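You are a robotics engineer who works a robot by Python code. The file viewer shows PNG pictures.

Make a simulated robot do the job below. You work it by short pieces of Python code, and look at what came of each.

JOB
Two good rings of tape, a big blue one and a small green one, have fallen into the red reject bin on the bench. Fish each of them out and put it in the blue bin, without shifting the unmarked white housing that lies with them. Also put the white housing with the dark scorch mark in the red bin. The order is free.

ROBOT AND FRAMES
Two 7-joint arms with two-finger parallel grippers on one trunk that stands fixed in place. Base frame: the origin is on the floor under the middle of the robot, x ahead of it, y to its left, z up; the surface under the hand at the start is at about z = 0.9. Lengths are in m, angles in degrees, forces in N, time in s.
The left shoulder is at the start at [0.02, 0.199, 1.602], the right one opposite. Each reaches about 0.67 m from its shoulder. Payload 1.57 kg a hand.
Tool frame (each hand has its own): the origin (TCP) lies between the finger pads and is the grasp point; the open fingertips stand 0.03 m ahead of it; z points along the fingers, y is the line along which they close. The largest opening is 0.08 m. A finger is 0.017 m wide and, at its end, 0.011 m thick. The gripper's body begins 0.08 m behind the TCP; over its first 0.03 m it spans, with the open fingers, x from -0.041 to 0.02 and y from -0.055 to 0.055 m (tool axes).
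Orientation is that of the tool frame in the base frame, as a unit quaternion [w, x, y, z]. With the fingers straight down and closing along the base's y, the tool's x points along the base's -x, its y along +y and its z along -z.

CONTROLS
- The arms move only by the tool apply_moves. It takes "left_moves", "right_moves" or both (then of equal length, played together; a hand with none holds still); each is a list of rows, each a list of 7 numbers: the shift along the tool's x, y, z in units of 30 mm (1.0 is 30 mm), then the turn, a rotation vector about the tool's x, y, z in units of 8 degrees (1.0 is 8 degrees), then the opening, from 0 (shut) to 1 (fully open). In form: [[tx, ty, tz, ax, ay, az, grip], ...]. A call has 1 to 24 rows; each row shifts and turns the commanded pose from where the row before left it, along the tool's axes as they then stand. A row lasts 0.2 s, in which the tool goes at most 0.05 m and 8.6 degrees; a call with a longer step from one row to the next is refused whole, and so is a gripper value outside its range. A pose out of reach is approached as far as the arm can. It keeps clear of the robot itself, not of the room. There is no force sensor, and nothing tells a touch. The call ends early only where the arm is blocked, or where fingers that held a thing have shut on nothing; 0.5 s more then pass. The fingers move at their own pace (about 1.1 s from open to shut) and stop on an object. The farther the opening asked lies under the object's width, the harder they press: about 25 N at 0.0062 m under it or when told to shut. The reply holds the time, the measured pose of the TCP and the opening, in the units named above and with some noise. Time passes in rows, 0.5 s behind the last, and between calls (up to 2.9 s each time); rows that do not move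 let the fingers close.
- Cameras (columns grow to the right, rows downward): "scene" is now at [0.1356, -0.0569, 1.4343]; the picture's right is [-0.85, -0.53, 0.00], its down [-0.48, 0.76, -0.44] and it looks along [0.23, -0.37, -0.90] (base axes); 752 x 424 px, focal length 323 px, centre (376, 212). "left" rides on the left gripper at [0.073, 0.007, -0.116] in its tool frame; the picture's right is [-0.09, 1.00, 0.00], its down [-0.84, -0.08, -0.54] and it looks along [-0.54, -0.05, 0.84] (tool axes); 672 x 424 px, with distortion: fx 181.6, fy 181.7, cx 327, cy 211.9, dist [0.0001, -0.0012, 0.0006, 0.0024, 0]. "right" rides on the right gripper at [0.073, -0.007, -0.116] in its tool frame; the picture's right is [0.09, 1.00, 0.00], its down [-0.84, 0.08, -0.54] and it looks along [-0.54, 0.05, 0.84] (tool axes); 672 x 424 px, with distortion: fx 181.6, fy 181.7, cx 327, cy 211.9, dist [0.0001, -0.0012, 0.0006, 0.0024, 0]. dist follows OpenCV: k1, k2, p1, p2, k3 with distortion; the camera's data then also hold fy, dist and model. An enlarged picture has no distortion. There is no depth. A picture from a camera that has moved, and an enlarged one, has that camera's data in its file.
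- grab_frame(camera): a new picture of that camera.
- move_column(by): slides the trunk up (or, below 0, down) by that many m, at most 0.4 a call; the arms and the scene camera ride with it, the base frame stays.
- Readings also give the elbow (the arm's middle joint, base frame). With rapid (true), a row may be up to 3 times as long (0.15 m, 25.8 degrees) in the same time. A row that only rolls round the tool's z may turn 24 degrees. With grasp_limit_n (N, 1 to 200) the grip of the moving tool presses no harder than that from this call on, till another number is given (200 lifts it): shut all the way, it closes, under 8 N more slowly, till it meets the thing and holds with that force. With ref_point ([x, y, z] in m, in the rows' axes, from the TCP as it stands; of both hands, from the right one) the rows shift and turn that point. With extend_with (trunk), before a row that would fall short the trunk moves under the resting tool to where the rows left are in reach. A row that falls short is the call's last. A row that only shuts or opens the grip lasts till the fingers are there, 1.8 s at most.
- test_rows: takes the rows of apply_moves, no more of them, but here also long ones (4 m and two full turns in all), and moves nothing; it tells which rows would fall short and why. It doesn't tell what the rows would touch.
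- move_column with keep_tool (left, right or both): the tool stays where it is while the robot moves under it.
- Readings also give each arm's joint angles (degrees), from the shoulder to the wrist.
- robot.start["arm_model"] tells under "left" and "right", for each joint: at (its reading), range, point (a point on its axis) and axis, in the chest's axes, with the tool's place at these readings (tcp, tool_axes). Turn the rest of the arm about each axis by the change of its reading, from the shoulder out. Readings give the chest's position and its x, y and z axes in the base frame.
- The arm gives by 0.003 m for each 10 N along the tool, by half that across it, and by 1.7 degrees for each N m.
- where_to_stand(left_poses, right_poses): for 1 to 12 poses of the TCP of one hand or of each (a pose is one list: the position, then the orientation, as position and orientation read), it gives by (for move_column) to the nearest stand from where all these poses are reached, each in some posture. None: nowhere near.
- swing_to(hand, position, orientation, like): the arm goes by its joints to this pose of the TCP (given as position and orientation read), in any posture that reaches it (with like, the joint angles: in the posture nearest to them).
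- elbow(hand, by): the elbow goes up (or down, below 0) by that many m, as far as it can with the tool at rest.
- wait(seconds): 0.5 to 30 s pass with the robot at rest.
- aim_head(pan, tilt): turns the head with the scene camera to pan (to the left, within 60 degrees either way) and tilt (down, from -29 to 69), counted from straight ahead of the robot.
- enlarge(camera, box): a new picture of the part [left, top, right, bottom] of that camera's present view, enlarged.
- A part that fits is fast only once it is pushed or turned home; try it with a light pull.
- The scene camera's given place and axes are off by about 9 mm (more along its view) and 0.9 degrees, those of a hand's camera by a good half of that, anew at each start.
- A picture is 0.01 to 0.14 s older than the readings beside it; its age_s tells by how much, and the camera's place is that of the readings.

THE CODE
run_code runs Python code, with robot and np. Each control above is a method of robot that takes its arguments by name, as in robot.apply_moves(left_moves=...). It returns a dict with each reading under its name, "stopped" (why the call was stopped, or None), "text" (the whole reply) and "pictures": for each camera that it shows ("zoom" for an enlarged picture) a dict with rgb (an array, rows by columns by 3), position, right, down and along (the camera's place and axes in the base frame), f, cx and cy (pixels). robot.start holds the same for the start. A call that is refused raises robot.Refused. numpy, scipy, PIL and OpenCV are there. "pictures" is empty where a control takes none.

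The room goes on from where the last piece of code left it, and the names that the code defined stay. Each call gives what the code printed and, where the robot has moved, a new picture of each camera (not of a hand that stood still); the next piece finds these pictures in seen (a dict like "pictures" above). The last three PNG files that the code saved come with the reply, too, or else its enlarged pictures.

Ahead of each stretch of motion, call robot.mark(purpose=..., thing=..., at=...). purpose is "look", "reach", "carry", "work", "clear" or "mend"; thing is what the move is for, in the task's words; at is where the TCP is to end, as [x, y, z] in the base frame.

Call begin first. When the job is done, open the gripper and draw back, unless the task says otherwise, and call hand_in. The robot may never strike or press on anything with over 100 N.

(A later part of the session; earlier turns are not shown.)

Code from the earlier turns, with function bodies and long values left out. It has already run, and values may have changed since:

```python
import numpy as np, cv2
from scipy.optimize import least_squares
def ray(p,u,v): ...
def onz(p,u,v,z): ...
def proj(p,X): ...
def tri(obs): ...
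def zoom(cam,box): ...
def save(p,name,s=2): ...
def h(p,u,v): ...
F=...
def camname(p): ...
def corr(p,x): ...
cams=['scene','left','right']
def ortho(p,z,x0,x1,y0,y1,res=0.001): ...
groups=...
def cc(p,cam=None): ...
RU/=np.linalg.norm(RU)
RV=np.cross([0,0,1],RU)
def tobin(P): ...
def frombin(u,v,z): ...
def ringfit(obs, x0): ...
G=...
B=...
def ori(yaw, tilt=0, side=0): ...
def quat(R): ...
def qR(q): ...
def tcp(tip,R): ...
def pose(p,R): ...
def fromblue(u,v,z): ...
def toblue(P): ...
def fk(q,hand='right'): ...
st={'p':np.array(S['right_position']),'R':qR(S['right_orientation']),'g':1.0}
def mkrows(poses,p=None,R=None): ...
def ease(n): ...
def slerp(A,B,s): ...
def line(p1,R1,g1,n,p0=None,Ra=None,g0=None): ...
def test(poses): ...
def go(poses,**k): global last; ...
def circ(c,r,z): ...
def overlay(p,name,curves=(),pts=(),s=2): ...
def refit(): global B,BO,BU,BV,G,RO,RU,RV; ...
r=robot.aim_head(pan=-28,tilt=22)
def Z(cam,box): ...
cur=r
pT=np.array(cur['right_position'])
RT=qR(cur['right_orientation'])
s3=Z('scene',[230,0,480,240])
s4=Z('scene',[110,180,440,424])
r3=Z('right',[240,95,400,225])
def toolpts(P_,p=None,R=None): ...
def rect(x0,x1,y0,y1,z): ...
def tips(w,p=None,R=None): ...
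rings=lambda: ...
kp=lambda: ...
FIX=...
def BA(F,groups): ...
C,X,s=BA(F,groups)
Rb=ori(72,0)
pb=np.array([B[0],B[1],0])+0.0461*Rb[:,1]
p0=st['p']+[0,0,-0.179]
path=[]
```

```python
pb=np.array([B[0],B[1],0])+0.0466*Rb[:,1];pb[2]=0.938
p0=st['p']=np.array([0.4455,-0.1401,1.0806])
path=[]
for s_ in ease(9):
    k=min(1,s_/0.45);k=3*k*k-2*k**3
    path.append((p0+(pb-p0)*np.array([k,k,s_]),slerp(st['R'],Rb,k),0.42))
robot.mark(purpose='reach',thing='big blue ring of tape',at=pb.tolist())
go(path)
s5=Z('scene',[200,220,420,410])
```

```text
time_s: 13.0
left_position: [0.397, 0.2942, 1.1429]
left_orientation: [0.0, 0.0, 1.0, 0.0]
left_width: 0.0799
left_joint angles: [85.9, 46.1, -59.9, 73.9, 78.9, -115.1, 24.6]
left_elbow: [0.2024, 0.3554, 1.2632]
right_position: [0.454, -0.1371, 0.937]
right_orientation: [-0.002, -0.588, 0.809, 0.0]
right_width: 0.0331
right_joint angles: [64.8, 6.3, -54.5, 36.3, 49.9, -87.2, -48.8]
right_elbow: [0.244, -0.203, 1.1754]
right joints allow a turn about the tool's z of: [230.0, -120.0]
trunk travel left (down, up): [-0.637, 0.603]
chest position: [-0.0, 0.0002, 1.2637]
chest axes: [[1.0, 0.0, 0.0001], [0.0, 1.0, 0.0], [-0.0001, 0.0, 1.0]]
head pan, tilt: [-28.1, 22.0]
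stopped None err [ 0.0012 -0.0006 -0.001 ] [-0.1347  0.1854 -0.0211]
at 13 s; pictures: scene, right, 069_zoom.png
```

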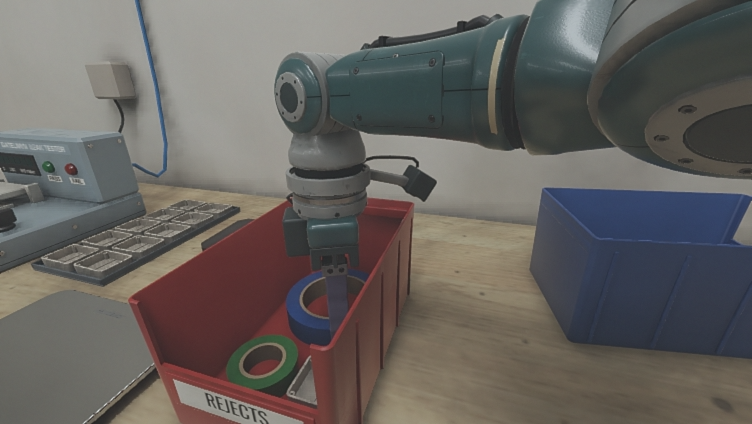

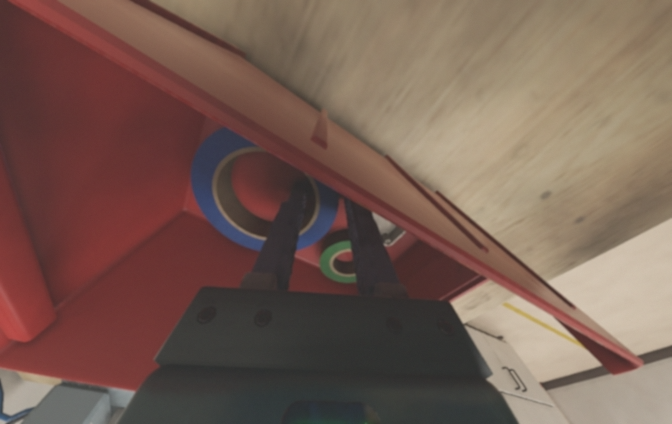

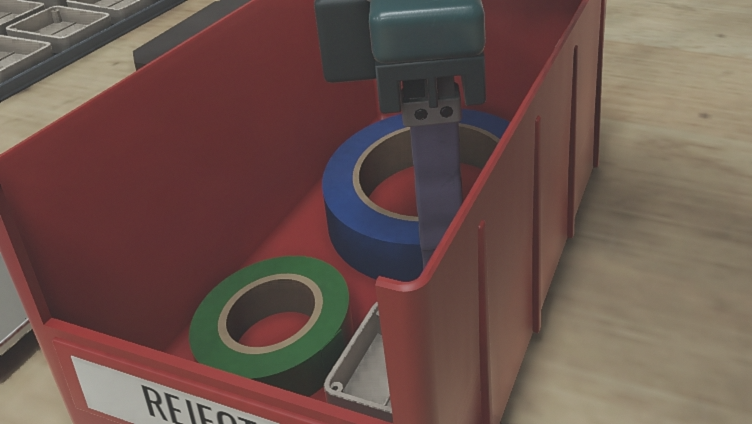

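```python
go([(st['p'],st['R'],0.0)])
r5=Z('right',[180,110,420,290])
Rp=ori(-30,0)
ring_t=fromblue(-0.040,0,0)
pp=ring_t+0.0466*Rp[:,1];pp[2]=0.938
print(pp,toblue(pp))
up=st['p']+[0,0,0.15]-0.003*RU
test(line(up,Rb,0,7)+line([pp[0],pp[1],1.09],Rp,0,16,up,Rb,0)+[(pp,Rp,0)])
```

```text
time_s: 13.7
left_position: [0.3969, 0.2943, 1.1429]
left_orientation: [0.0, 0.0, 1.0, 0.0]
left_width: 0.0799
left_joint angles: [85.9, 46.1, -59.9, 73.9, 78.9, -115.1, 24.6]
left_elbow: [0.2024, 0.3554, 1.2632]
right_position: [0.4539, -0.1371, 0.9369]
right_orientation: [-0.002, -0.588, 0.809, 0.0]
right_width: 0.0182
right_joint angles: [64.8, 6.3, -54.5, 36.4, 49.8, -87.2, -48.8]
right_elbow: [0.244, -0.203, 1.1754]
right joints allow a turn about the tool's z of: [230.0, -120.0]
trunk travel left (down, up): [-0.637, 0.603]
chest position: [-0.0, 0.0002, 1.2637]
chest axes: [[1.0, 0.0, -0.0001], [0.0, 1.0, 0.0], [0.0001, 0.0, 1.0]]
head pan, tilt: [-28.1, 22.0]
stopped None err [ 0.0011 -0.0006 -0.0011] [-0.1347  0.1854 -0.0211]
[ 0.3323 -0.475   0.938 ] [0.0064 0.0043 0.938 ]
max step 0.15200000000000014 8.414501953125002 24
every row is in reach
at 14 s; pictures: scene, right, 072_zoom.png
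```

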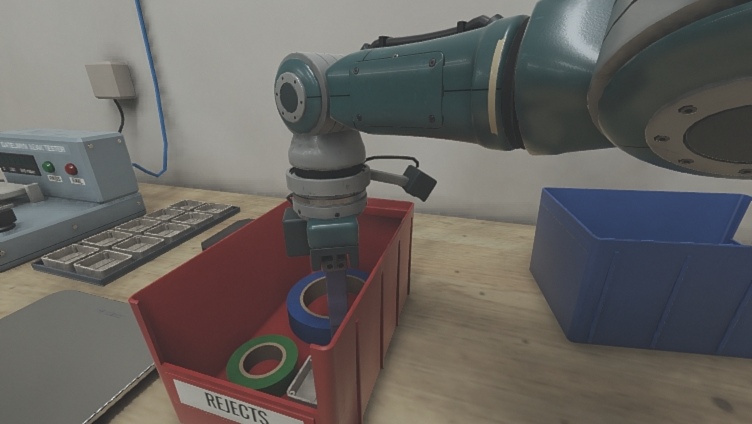

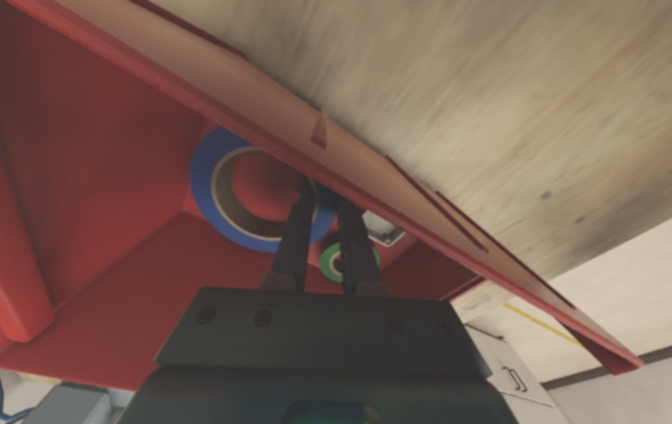

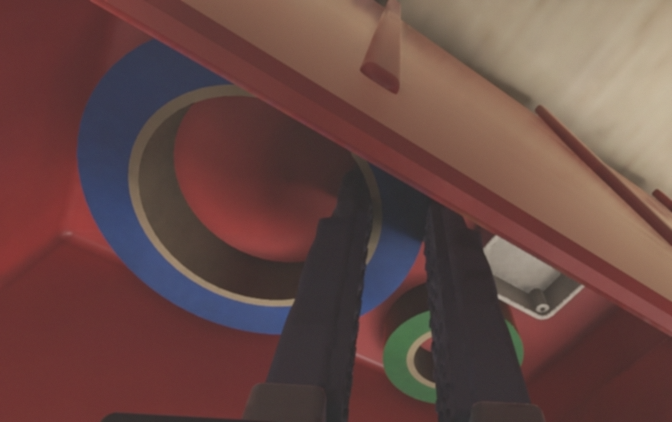

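```python
def sm(x): x=float(np.clip(x,0,1));return 3*x*x-2*x**3
p0=st['p'].copy()
path=[(p0+[0,0,0.15*s_]-0.018*RU*sm((s_-0.15)/0.45),Rb,0.0) for s_ in ease(8)]
robot.mark(purpose='carry',thing='big blue ring of tape',at=pp.tolist())
go(path)
s6=Z('scene',[250,130,470,290])
```

```text
time_s: 15.7
left_position: [0.397, 0.2941, 1.143]
left_orientation: [0.0, 0.0, 1.0, 0.0]
left_width: 0.0799
left_joint angles: [86.0, 46.1, -59.9, 73.9, 78.9, -115.2, 24.6]
left_elbow: [0.2031, 0.3554, 1.2634]
right_position: [0.4393, -0.1241, 1.0891]
right_orientation: [-0.002, -0.586, 0.81, 0.001]
right_width: 0.0182
right_joint angles: [79.5, 13.0, -55.7, 57.6, 62.9, -110.4, -35.2]
right_elbow: [0.2578, -0.2298, 1.2334]
right joints allow a turn about the tool's z of: [210.0, -140.0]
trunk travel left (down, up): [-0.637, 0.603]
chest position: [0.0004, 0.0005, 1.2627]
chest axes: [[1.0, 0.0, 0.0], [0.0, 1.0, 0.0], [0.0, 0.0, 1.0]]
head pan, tilt: [-28.1, 22.0]
stopped None err [-0.0008 -0.0004  0.0011] [-0.2275  0.1181  0.2318]
at 16 s; pictures: scene, right, 076_zoom.png
```

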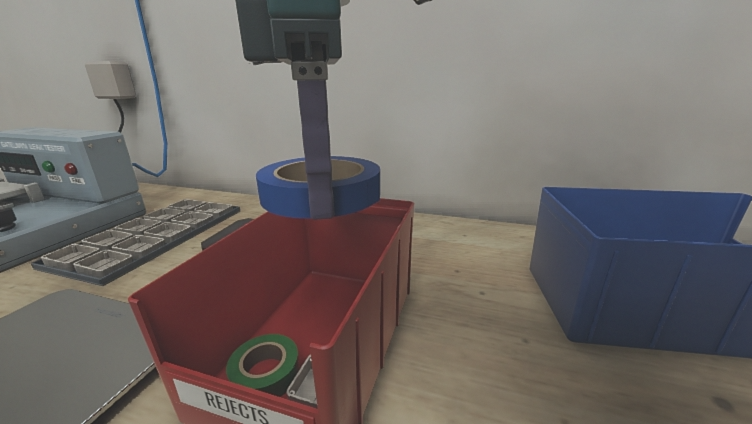

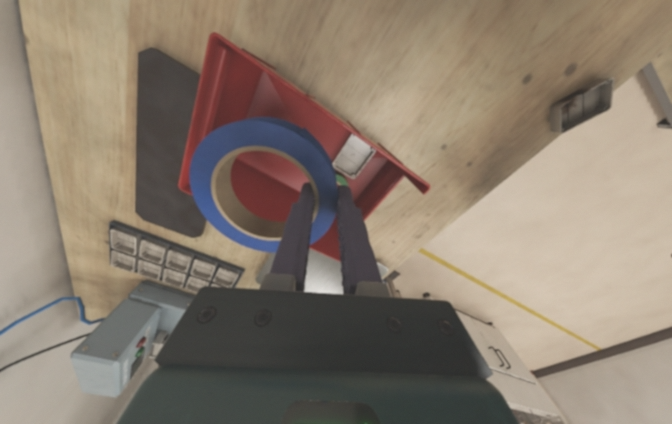

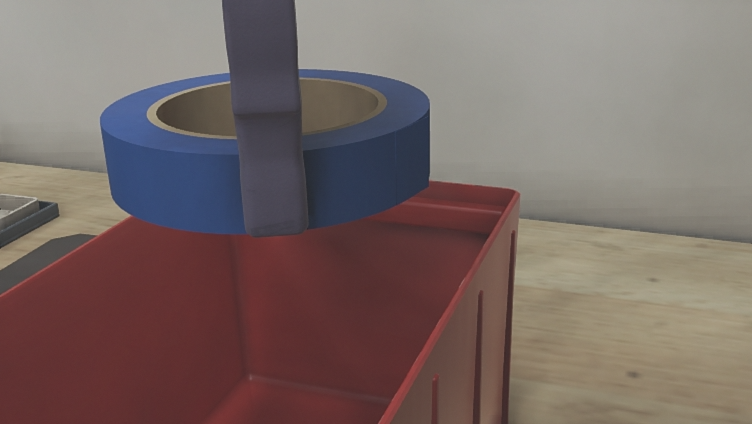

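```python
Rp=ori(-25,0)
pp=fromblue(-0.040,0,0)+0.0466*Rp[:,1];pp[2]=0.938
path=line([pp[0],pp[1],1.084],Rp,0,15)
test(path)
go(path)
pT=np.array(last['right_position']);RT=qR(last['right_orientation'])
r7=Z('right',[130,50,530,320]);s7=Z('scene',[480,130,752,380])
rim=lambda f,z=1.023:np.array([f(u,v,z) for u,v,_ in rect(-.115,.115,-.073,.073,0)])
overlay(cc(r7),'a.png',[rim(fromblue)],[X['bin_in']]);overlay(cc(s7),'b.png',[rim(fromblue)])
```

```text
max step 0.032362064916027104 8.55899259259258 15
every row is in reach
time_s: 19.1
left_position: [0.3969, 0.2944, 1.1429]
left_orientation: [0.0, 0.0, 1.0, 0.0]
left_width: 0.0799
left_joint angles: [86.2, 46.0, -59.8, 73.7, 78.9, -115.3, 24.5]
left_elbow: [0.2016, 0.3533, 1.2623]
right_position: [0.3263, -0.4738, 1.0853]
right_orientation: [0.001, 0.215, 0.977, -0.002]
right_width: 0.0182
right_joint angles: [76.2, 72.3, -61.1, 67.3, 79.6, -102.6, 17.7]
right_elbow: [0.1158, -0.4194, 1.2532]
right joints allow a turn about the tool's z of: [150.0, -190.0]
trunk travel left (down, up): [-0.637, 0.603]
chest position: [0.0009, 0.0004, 1.2617]
chest axes: [[1.0, 0.0, 0.0], [0.0, 1.0, 0.0001], [0.0, -0.0001, 1.0]]
head pan, tilt: [-28.1, 22.0]
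stopped None err [-0.0024 -0.0006  0.0013] [ 0.1989 -0.1614 -0.1785]
at 19 s; pictures: scene, right, a.png, b.png
```

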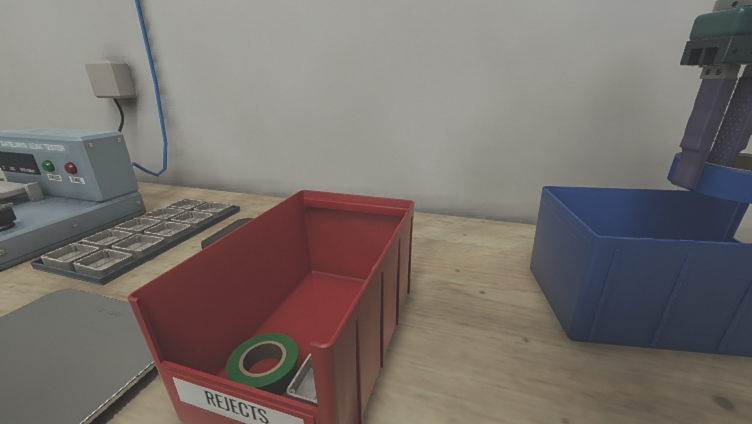

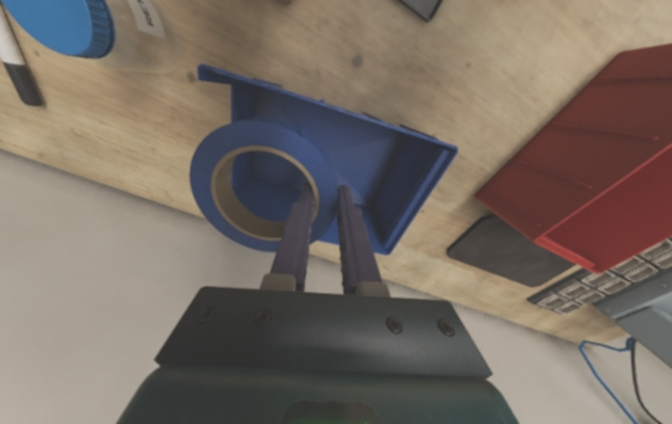

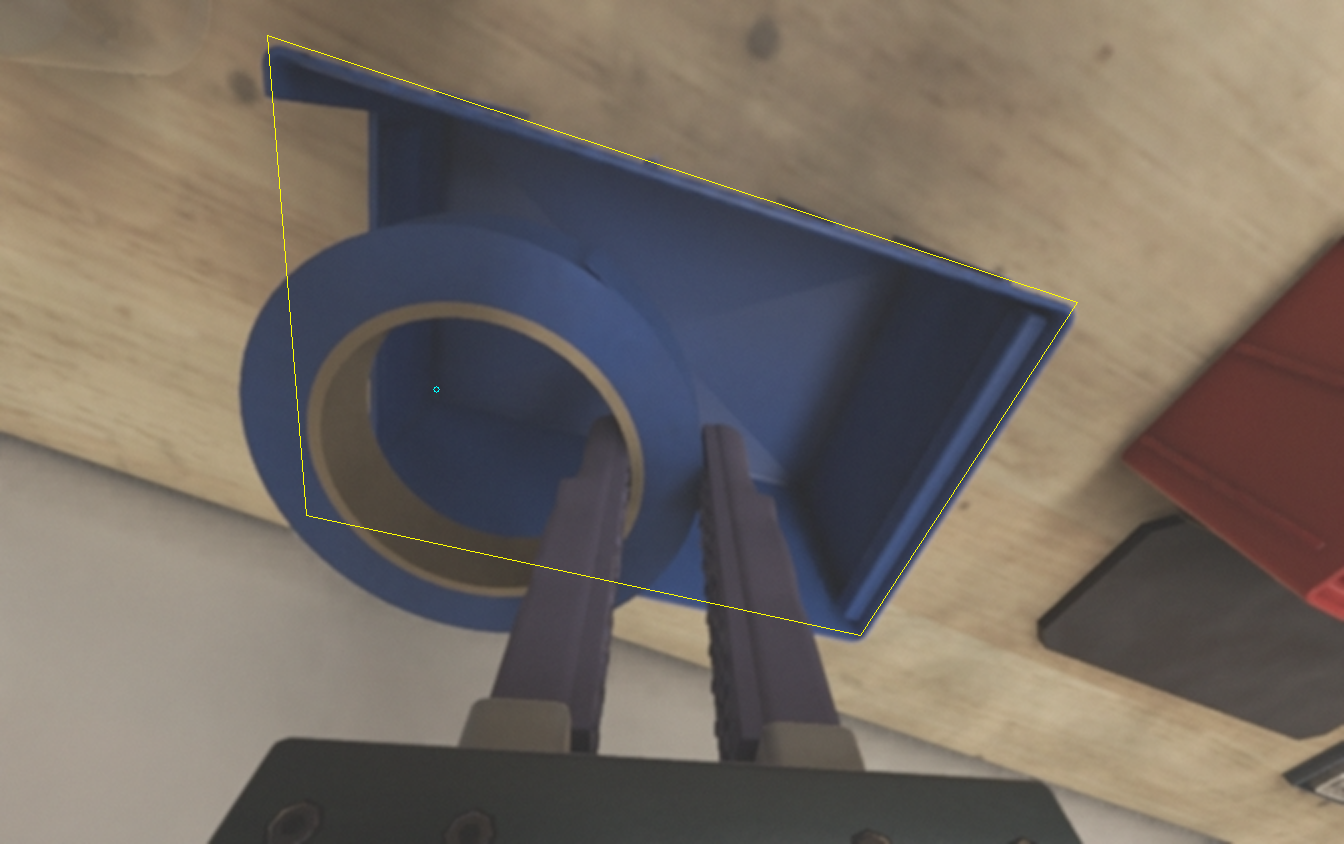

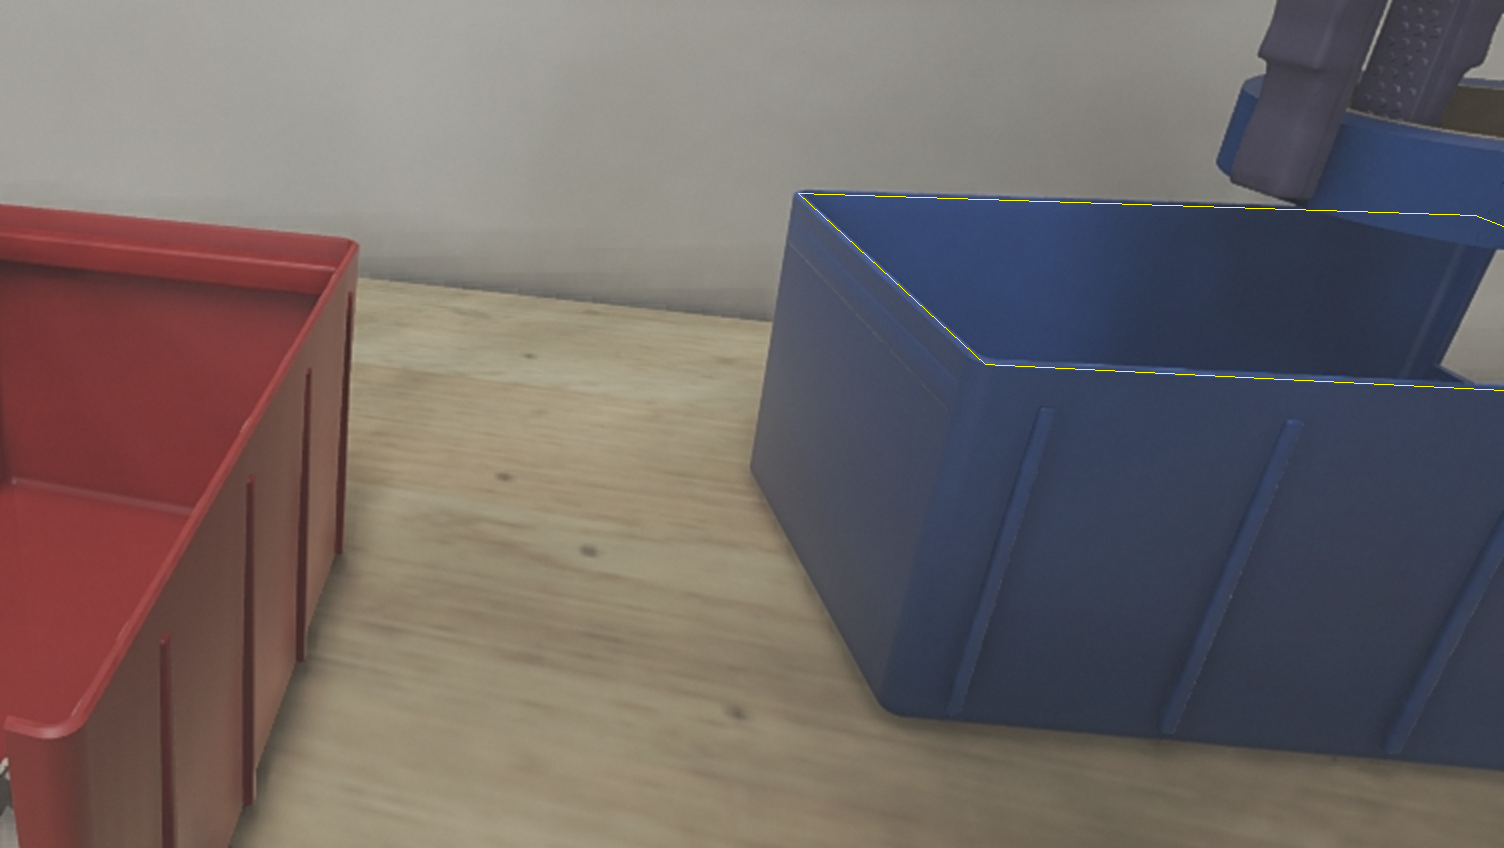

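```python
def cfit(p,pts,z):
    Q=np.array([onz(p,u/2,v/2,z)[:2] for u,v in pts])
    s=least_squares(lambda v:np.linalg.norm(Q-v[:2],axis=1)-v[2],[*Q.mean(0),.03]);return s.x
cb=cfit(cc(r7),[(308,425),(440,301),(644,470),(500,597)],pT[2]-0.009);print(cb,toblue([cb[0],cb[1],0]),RT.T@(np.array([cb[0],cb[1],pT[2]])-pT))
print([toblue(onz(cc(r7),u/2,v/2,1.023)) for u,v in [(400,80),(1000,280),(660,600),(830,638)]])
st['p']=pT.copy()
tgt=fromblue(-0.040,-0.001,0)
pp=pT+[tgt[0]-cb[0],tgt[1]-cb[1],0];pp[2]=0.9385
print(pp,pp-pT)
assert np.linalg.norm((pp-pT)[:2])<0.008
p0=st['p'].copy()
path=[(p0+(pp-p0)*np.array([sm(s_/.3),sm(s_/.3),s_]),Rp,0.0) for s_ in ease(9)]
robot.mark(purpose='carry',thing='big blue ring of tape',at=pp.tolist())
go(path)
```

```text
[ 0.3098 -0.5175  0.0414] [-0.0413 -0.0018  0.    ] [-0.0034 -0.0466  0.0002]
[array([-0.0835,  0.0728,  1.023 ]), array([0.0891, 0.0721, 1.023 ]), array([ 0.0254, -0.0774,  1.023 ]), array([ 0.1031, -0.0783,  1.023 ])]
[ 0.3264 -0.4723  0.9385] [ 0.0001  0.0015 -0.1468]
time_s: 21.2
left_position: [0.3969, 0.2944, 1.1429]
left_orientation: [0.0, 0.0, 1.0, 0.0]
left_width: 0.0799
left_joint angles: [86.0, 46.1, -59.8, 73.8, 78.9, -115.2, 24.6]
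left_elbow: [0.2007, 0.3564, 1.2625]
right_position: [0.3271, -0.4725, 0.9371]
right_orientation: [0.0, 0.215, 0.977, -0.001]
right_width: 0.0182
right_joint angles: [57.0, 67.2, -69.6, 59.0, 84.6, -74.8, 15.2]
right_elbow: [0.1233, -0.4114, 1.2077]
right joints allow a turn about the tool's z of: [150.0, -180.0]
trunk travel left (down, up): [-0.637, 0.603]
chest position: [-0.0009, -0.0002, 1.2627]
chest axes: [[1.0, 0.0, -0.0001], [0.0, 1.0, 0.0002], [0.0001, -0.0002, 1.0]]
head pan, tilt: [-28.1, 22.0]
stopped None err [ 0.0007 -0.0002 -0.0014] [ 0.1118 -0.0248 -0.1785]
at 21 s; pictures: scene, right
```

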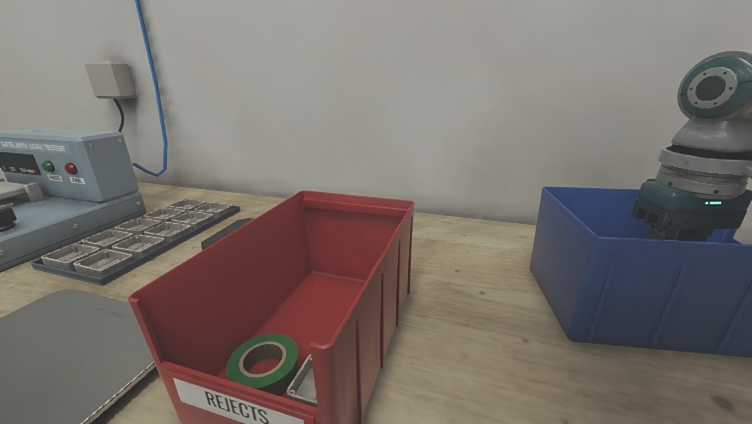

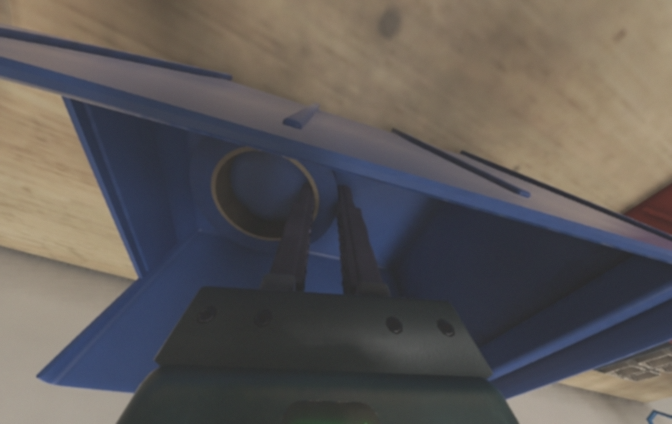

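```python
upb=np.array([pp[0],pp[1],1.078])
robot.mark(purpose='clear',thing='big blue ring of tape',at=upb.tolist())
go([(st['p'],Rp,0.40)]+line(upb,Rp,0.40,6,g0=0.40))
r8=Z('right',[180,50,480,280])
for yaw in [45,35,25]:
  for t in [3,5,7]:
    Rg=ori(yaw,t);mid=np.array([G[0],G[1],0.9135])-0.0232*Rg[:,1];pg=mid-0.0225*Rg[:,2]
    hg=pg+[0,0,0.14]
    print(yaw,t,pg,max(tobin(q)[1] for q in toolpts(rect(-.041,.02,-.047,.047,-.08),pg,Rg)),robot.test_rows(right_moves=mkrows([(hg,Rg,.4),(pg,Rg,.4)]))['text'])
```

```text
time_s: 23.6
left_position: [0.3969, 0.2943, 1.1428]
left_orientation: [0.0, 0.0, 1.0, 0.0]
left_width: 0.0799
left_joint angles: [86.0, 46.1, -59.8, 73.8, 78.9, -115.2, 24.6]
left_elbow: [0.2007, 0.3564, 1.2625]
right_position: [0.3262, -0.4699, 1.0777]
right_orientation: [0.0, 0.215, 0.977, -0.001]
right_width: 0.0322
right_joint angles: [74.5, 72.8, -61.5, 68.8, 80.6, -100.9, 18.9]
right_elbow: [0.1152, -0.4221, 1.2492]
right joints allow a turn about the tool's z of: [150.0, -190.0]
trunk travel left (down, up): [-0.637, 0.603]
chest position: [-0.0008, -0.0003, 1.2627]
chest axes: [[1.0, 0.0, 0.0], [0.0, 1.0, 0.0], [0.0, 0.0, 1.0]]
head pan, tilt: [-28.1, 22.0]
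stopped None err [-0.0002  0.0024 -0.0003] [ 0.1118 -0.0248 -0.1785]
45 3 [ 0.4619 -0.0774  0.936 ] 0.06398705360980084 right hand would fall short: row 2 (row 2: the arm is stretched; short by 0.006 m and 0.0 degrees; the last pose is in reach with the trunk moved by -0.05 m; with extend_with the robot looks for a place from which the rows are in reach)
45 5 [ 0.4613 -0.078   0.9359] 0.06031819990780821 every row is in reach
45 7 [ 0.4608 -0.0785  0.9358] 0.05661046818266592 every row is in reach
35 3 [ 0.4587 -0.0799  0.936 ] 0.06747288905479654 every row is in reach
35 5 [ 0.458  -0.0803  0.9359] 0.06385899800803618 every row is in reach
35 7 [ 0.4574 -0.0808  0.9358] 0.06020681136510629 every row is in reach
25 3 [ 0.455  -0.0817  0.936 ] 0.06988357062183485 every row is in reach
25 5 [ 0.4543 -0.082   0.9359] 0.06643444848104535 every row is in reach
25 7 [ 0.4536 -0.0824  0.9358] 0.06294877676337766 every row is in reach
at 24 s; pictures: scene, right, 086_zoom.png
```

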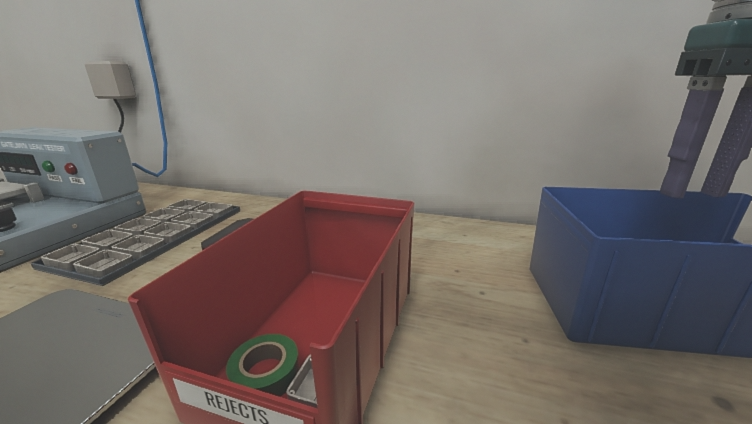

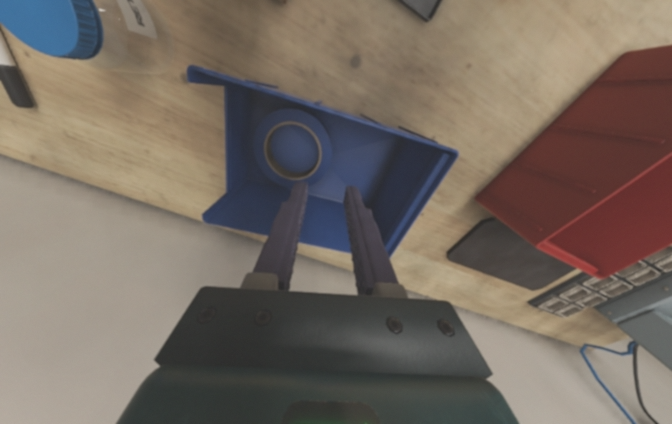

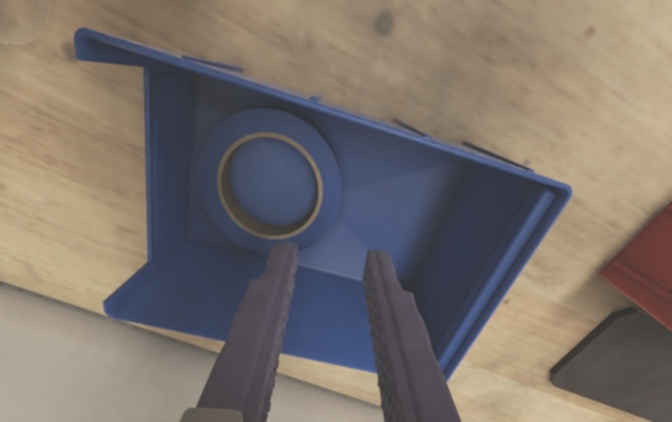

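```python
st['p']=np.array(last['right_position'])
Rg=ori(40,6);mid=np.array([G[0],G[1],0.9135])-0.0232*Rg[:,1];pg=mid-0.0225*Rg[:,2]
pre=pg-0.035*Rg[:,2];hg=pg-0.135*Rg[:,2]
p0=st['p'].copy();Ra=st['R'];path=[]
N=17
for i in range(1,N+1):
    a_=min(1,i/12);a_=0.3*a_+0.7*sm(a_);d_=sm((i-10)/7)
    path.append((p0+(hg-p0)*a_+(pre-hg)*d_,slerp(Ra,Rg,a_),0.40))
for p,R,g in path[8:]: print(tobin(p+0.03*R[:,2]))
test(path)
robot.mark(purpose='reach',thing='small green ring of tape',at=pg.tolist())
go(path)
pT=np.array(last['right_position']);RT=qR(last['right_orientation'])
r9=Z('right',[260,130,420,260]);s9=Z('scene',[190,270,360,410])
overlay(cc(r9),'a.png',rings()[2:]+tips(.032)+tips(.032,pg,Rg),kp());overlay(cc(s9),'b.png',rings()[2:]+tips(.032)+tips(.032,pg,Rg),kp())
```

```text
[ 0.0017 -0.0532  1.0416]
[-0.0135 -0.0235  1.041 ]
[-0.0251 -0.0003  1.0351]
[-0.0322  0.0151  1.0206]
[-0.032   0.0171  1.0012]
[-0.0318  0.0194  0.98  ]
[-0.0316  0.0214  0.9606]
[-0.0315  0.0229  0.9464]
[-0.0314  0.0235  0.9408]
max step 0.04474165076394272 7.287324234567146 17
every row is in reach
time_s: 27.4
left_position: [0.397, 0.2943, 1.1429]
left_orientation: [0.0, 0.0, 1.0, 0.0]
left_width: 0.0799
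left_joint angles: [86.1, 46.0, -59.8, 73.8, 78.9, -115.3, 24.5]
left_elbow: [0.204, 0.3545, 1.2617]
right_position: [0.4579, -0.0828, 0.9684]
right_orientation: [0.05, -0.341, 0.939, 0.017]
right_width: 0.0322
right_joint angles: [72.8, 9.2, -75.5, 48.3, 70.0, -81.0, -2.5]
right_elbow: [0.2517, -0.2105, 1.1963]
right joints allow a turn about the tool's z of: [180.0, -170.0]
trunk travel left (down, up): [-0.637, 0.603]
chest position: [-0.0005, 0.0007, 1.2622]
chest axes: [[1.0, 0.0, 0.0], [0.0, 1.0, 0.0], [0.0, 0.0, 1.0]]
head pan, tilt: [-28.1, 22.0]
stopped None err [ 0.0013 -0.001  -0.0023] [ 0.1332 -0.0507  0.0758]
at 27 s; pictures: scene, right, a.png, b.png
```

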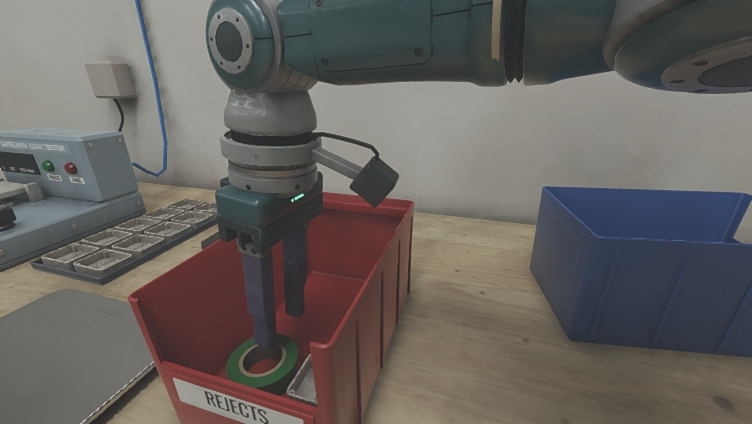

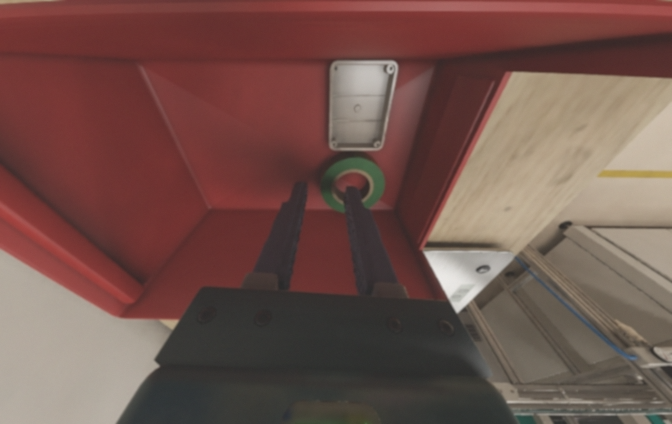

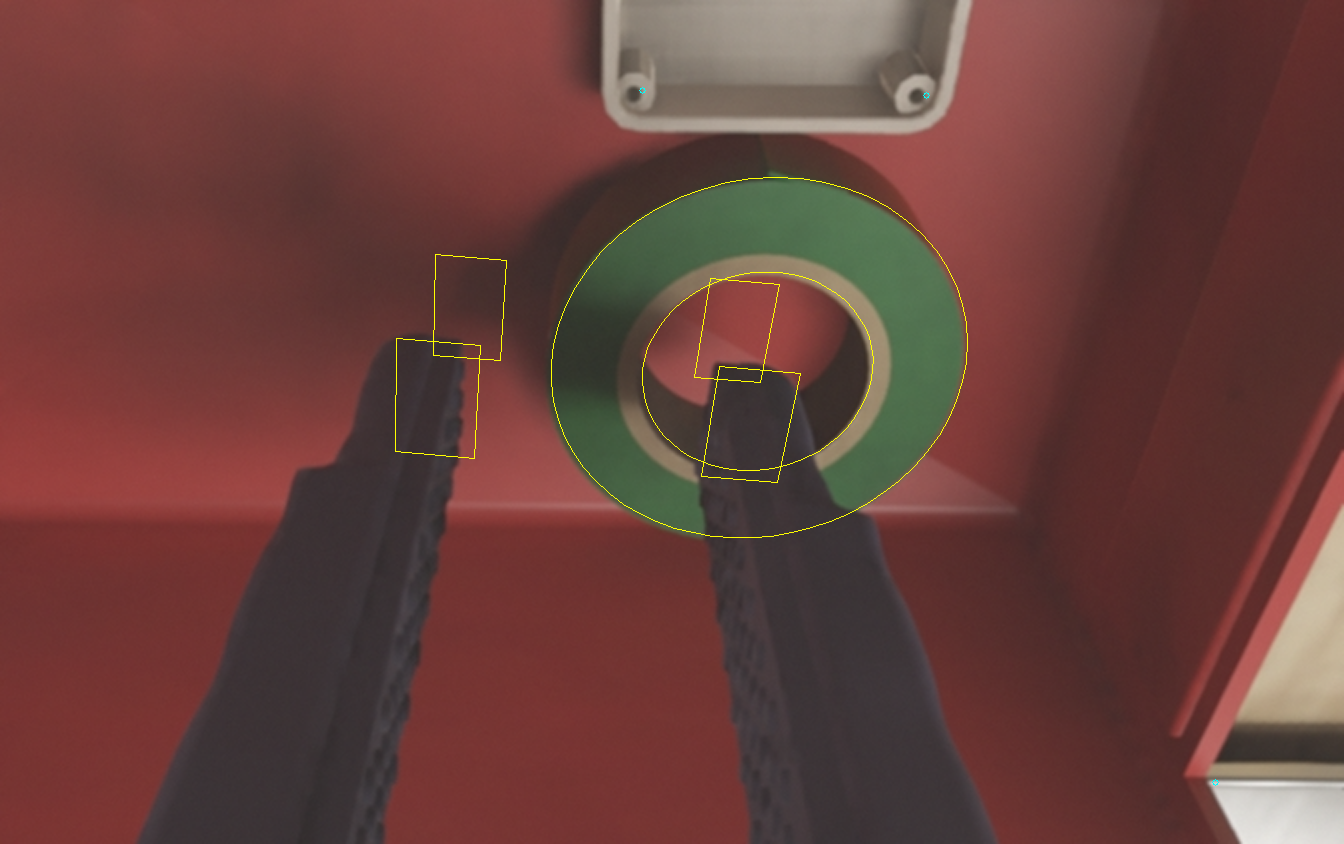

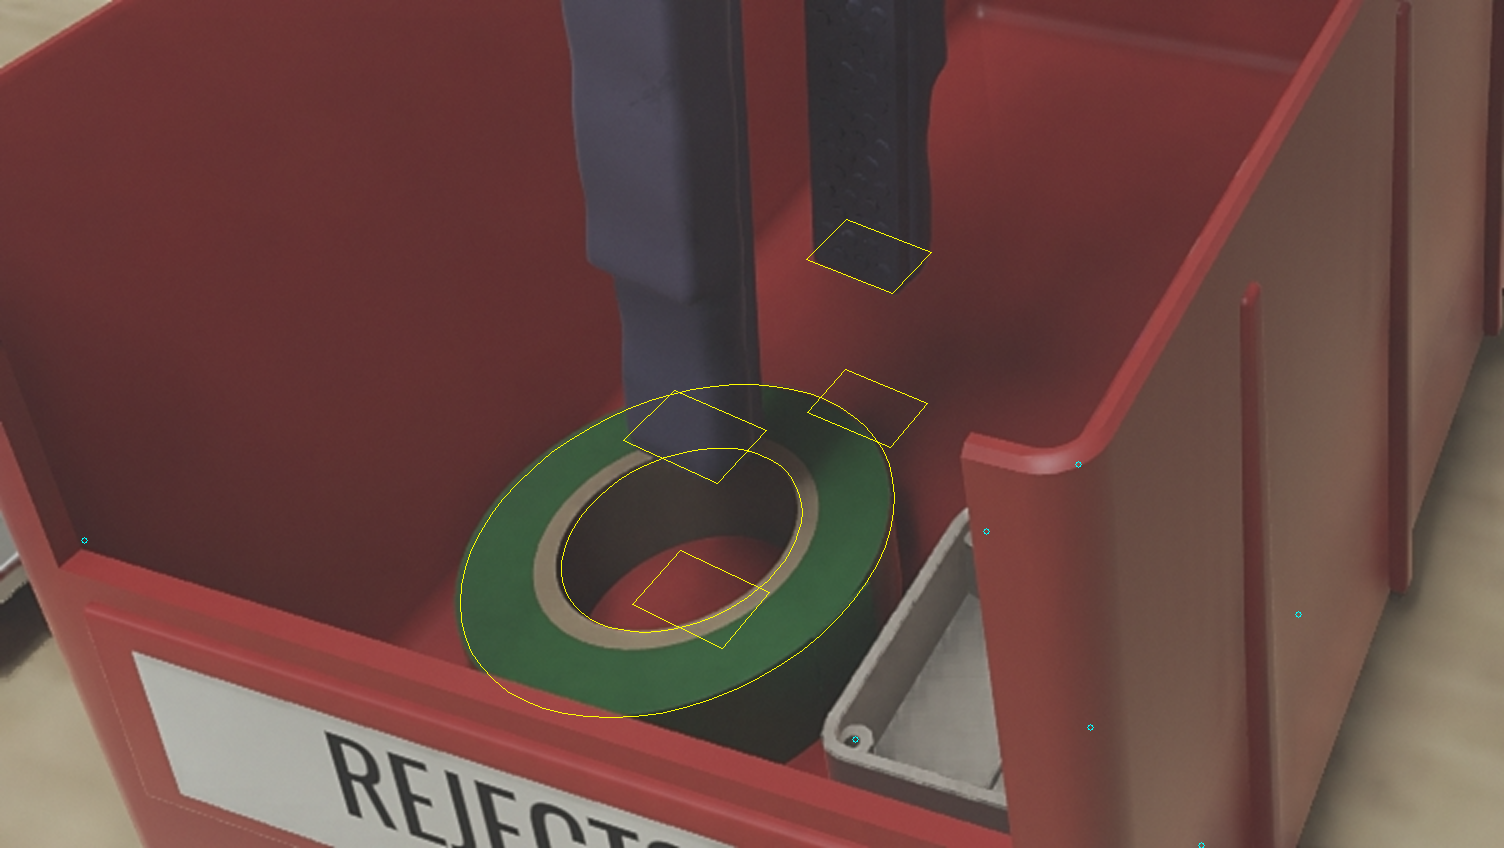

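```python
st['p']=pT.copy()
pg2=pg+0.001*RV+[0,0,0.0005]
robot.mark(purpose='reach',thing='small green ring of tape',at=pg2.tolist())
go(line(pg2,Rg,0.40,4)+[(pg2,Rg,0.40),(pg2,Rg,0.0)])
pT=np.array(last['right_position']);RT=qR(last['right_orientation']);pgrasp=pT.copy()
r10=Z('right',[260,110,420,260]);s10=Z('scene',[190,270,360,410])
overlay(cc(r10),'a.png',rings()[2:],kp());overlay(cc(s10),'b.png',rings()[2:],kp())
```

```text
time_s: 29.5
left_position: [0.3969, 0.2943, 1.1429]
left_orientation: [0.0, 0.0, 1.0, 0.0]
left_width: 0.0799
left_joint angles: [86.1, 46.0, -59.8, 73.8, 78.9, -115.3, 24.5]
left_elbow: [0.204, 0.3545, 1.2617]
right_position: [0.4588, -0.08, 0.9366]
right_orientation: [0.049, -0.341, 0.939, 0.017]
right_width: 0.0148
right_joint angles: [69.8, 4.9, -75.9, 39.7, 68.5, -76.1, -6.1]
right_elbow: [0.2482, -0.1935, 1.1835]
right joints allow a turn about the tool's z of: [180.0, -160.0]
trunk travel left (down, up): [-0.637, 0.603]
chest position: [-0.0005, 0.0007, 1.2622]
chest axes: [[1.0, 0.0, 0.0], [0.0, 1.0, 0.0], [0.0, 0.0, 1.0]]
head pan, tilt: [-28.1, 22.0]
stopped None err [-0.0013 -0.0012  0.0002] [0.094  0.0568 0.0779]
at 30 s; pictures: scene, right, a.png, b.png
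```

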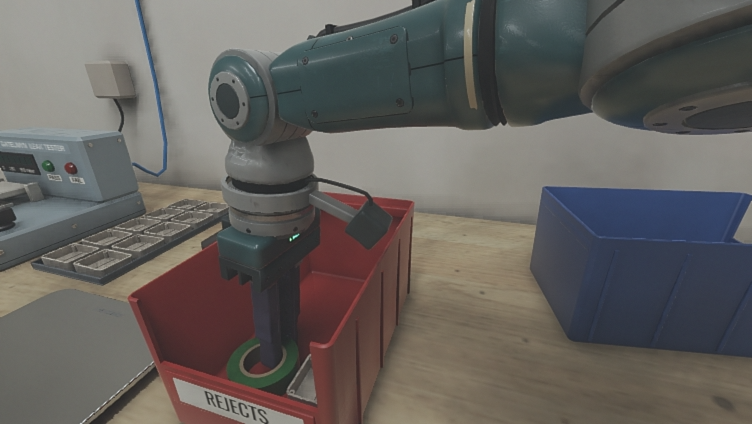

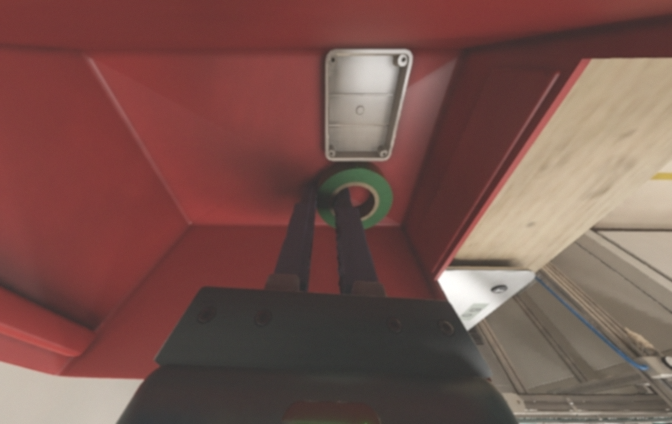

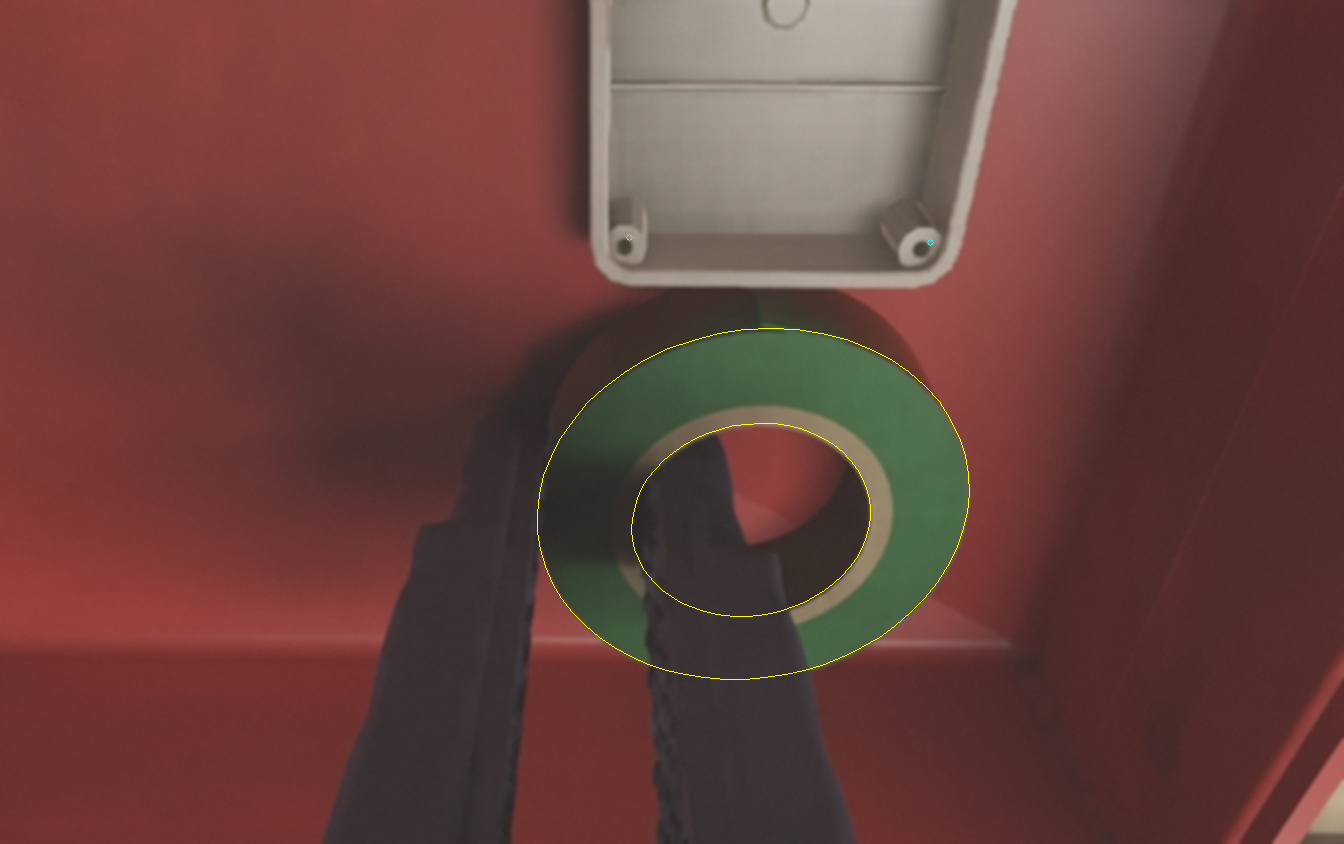

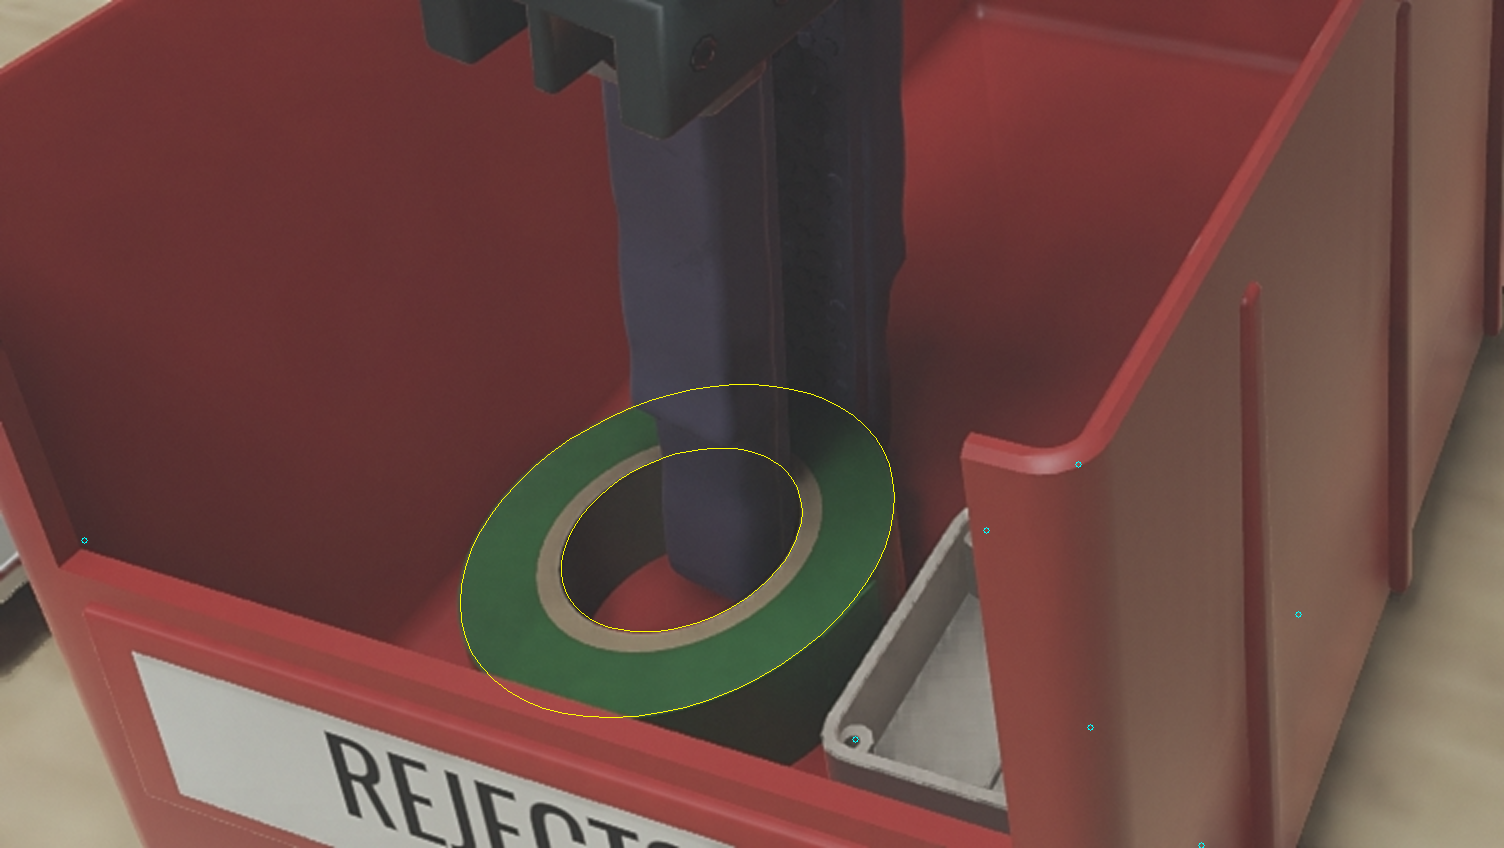

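```python
cb2=cfit(cc(r8),[(436,370),(540,264),(648,380),(540,480)],0.928);print('blue ring',toblue([cb2[0],cb2[1],0]),cb2)
off=Rg.T@(np.array([G[0],G[1],0.9115])-pgrasp);print(off)
Rq=ori(10,6)
pq=fromblue(0.062,0.012,0.9115)-Rq@off;print(pq,toblue(pq))
print([toblue(q) for q in toolpts(rect(-.041,.02,-.047,.047,-.08),pq,Rq)[:4]])
st['p']=pgrasp.copy();p0=st['p'].copy();path=[]
for i in range(1,20):
    u_=min(1,i/8);u_=0.2*u_+0.8*sm(u_)
    a_=np.clip((i-7)/12,0,1);a_=0.2*a_+0.8*sm(a_)
    p=p0+np.array([0,0,0.152])*u_+(pq-p0)*np.array([1,1,0])*a_+np.array([0,0,-0.008])*sm((i-16)/3)
    path.append((p,slerp(Rg,Rq,a_),0.0))
test(path+[(pq,Rq,0)])
robot.mark(purpose='carry',thing='small green ring of tape',at=pq.tolist())
go(path)
pT=np.array(last['right_position']);RT=qR(last['right_orientation'])
r11=Z('right',[150,30,480,290]);s11=Z('scene',[560,110,752,260])
gc=pT+RT@off
overlay(cc(r11),'a.png',[rim(fromblue),circ(gc,G[4],gc[2]+.0096),circ(gc,G[4],.902)]);overlay(cc(s11),'b.png',[circ(gc,G[4],gc[2]+.0096),circ(gc,G[4],gc[2]-.0096)])
```

```text
blue ring [-0.0399  0.0012  0.    ] [ 0.3081 -0.5146  0.0415]
[-0.0005  0.0232  0.0253]
[ 0.359  -0.4486  0.9366] [ 0.0434 -0.0022  0.9366]
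[array([ 0.0333, -0.0584,  1.0204]), array([-0.0097, -0.0157,  1.0141]), array([0.0565, 0.051 , 1.0141]), array([0.0995, 0.0083, 1.0204])]
max step 0.144 3.4722222222222263 20
every row is in reach
time_s: 33.7
left_position: [0.3969, 0.2943, 1.1428]
left_orientation: [0.0, 0.0, 1.0, 0.0]
left_width: 0.0799
left_joint angles: [85.9, 46.1, -59.8, 73.9, 78.9, -115.1, 24.6]
left_elbow: [0.2032, 0.3549, 1.2621]
right_position: [0.3604, -0.4475, 1.0799]
right_orientation: [0.052, -0.089, 0.995, 0.005]
right_width: 0.0145
right_joint angles: [75.1, 69.9, -61.4, 69.4, 81.4, -95.9, -12.7]
right_elbow: [0.1263, -0.4155, 1.2497]
right joints allow a turn about the tool's z of: [180.0, -160.0]
trunk travel left (down, up): [-0.637, 0.603]
chest position: [-0.0002, -0.0006, 1.2629]
chest axes: [[1.0, 0.0, -0.0001], [0.0, 1.0, 0.0], [0.0001, 0.0, 1.0]]
head pan, tilt: [-28.1, 22.0]
stopped None err [ 0.0014  0.0011 -0.0007] [-0.063   0.0133 -0.2194]
at 34 s; pictures: scene, right, a.png, b.png
```

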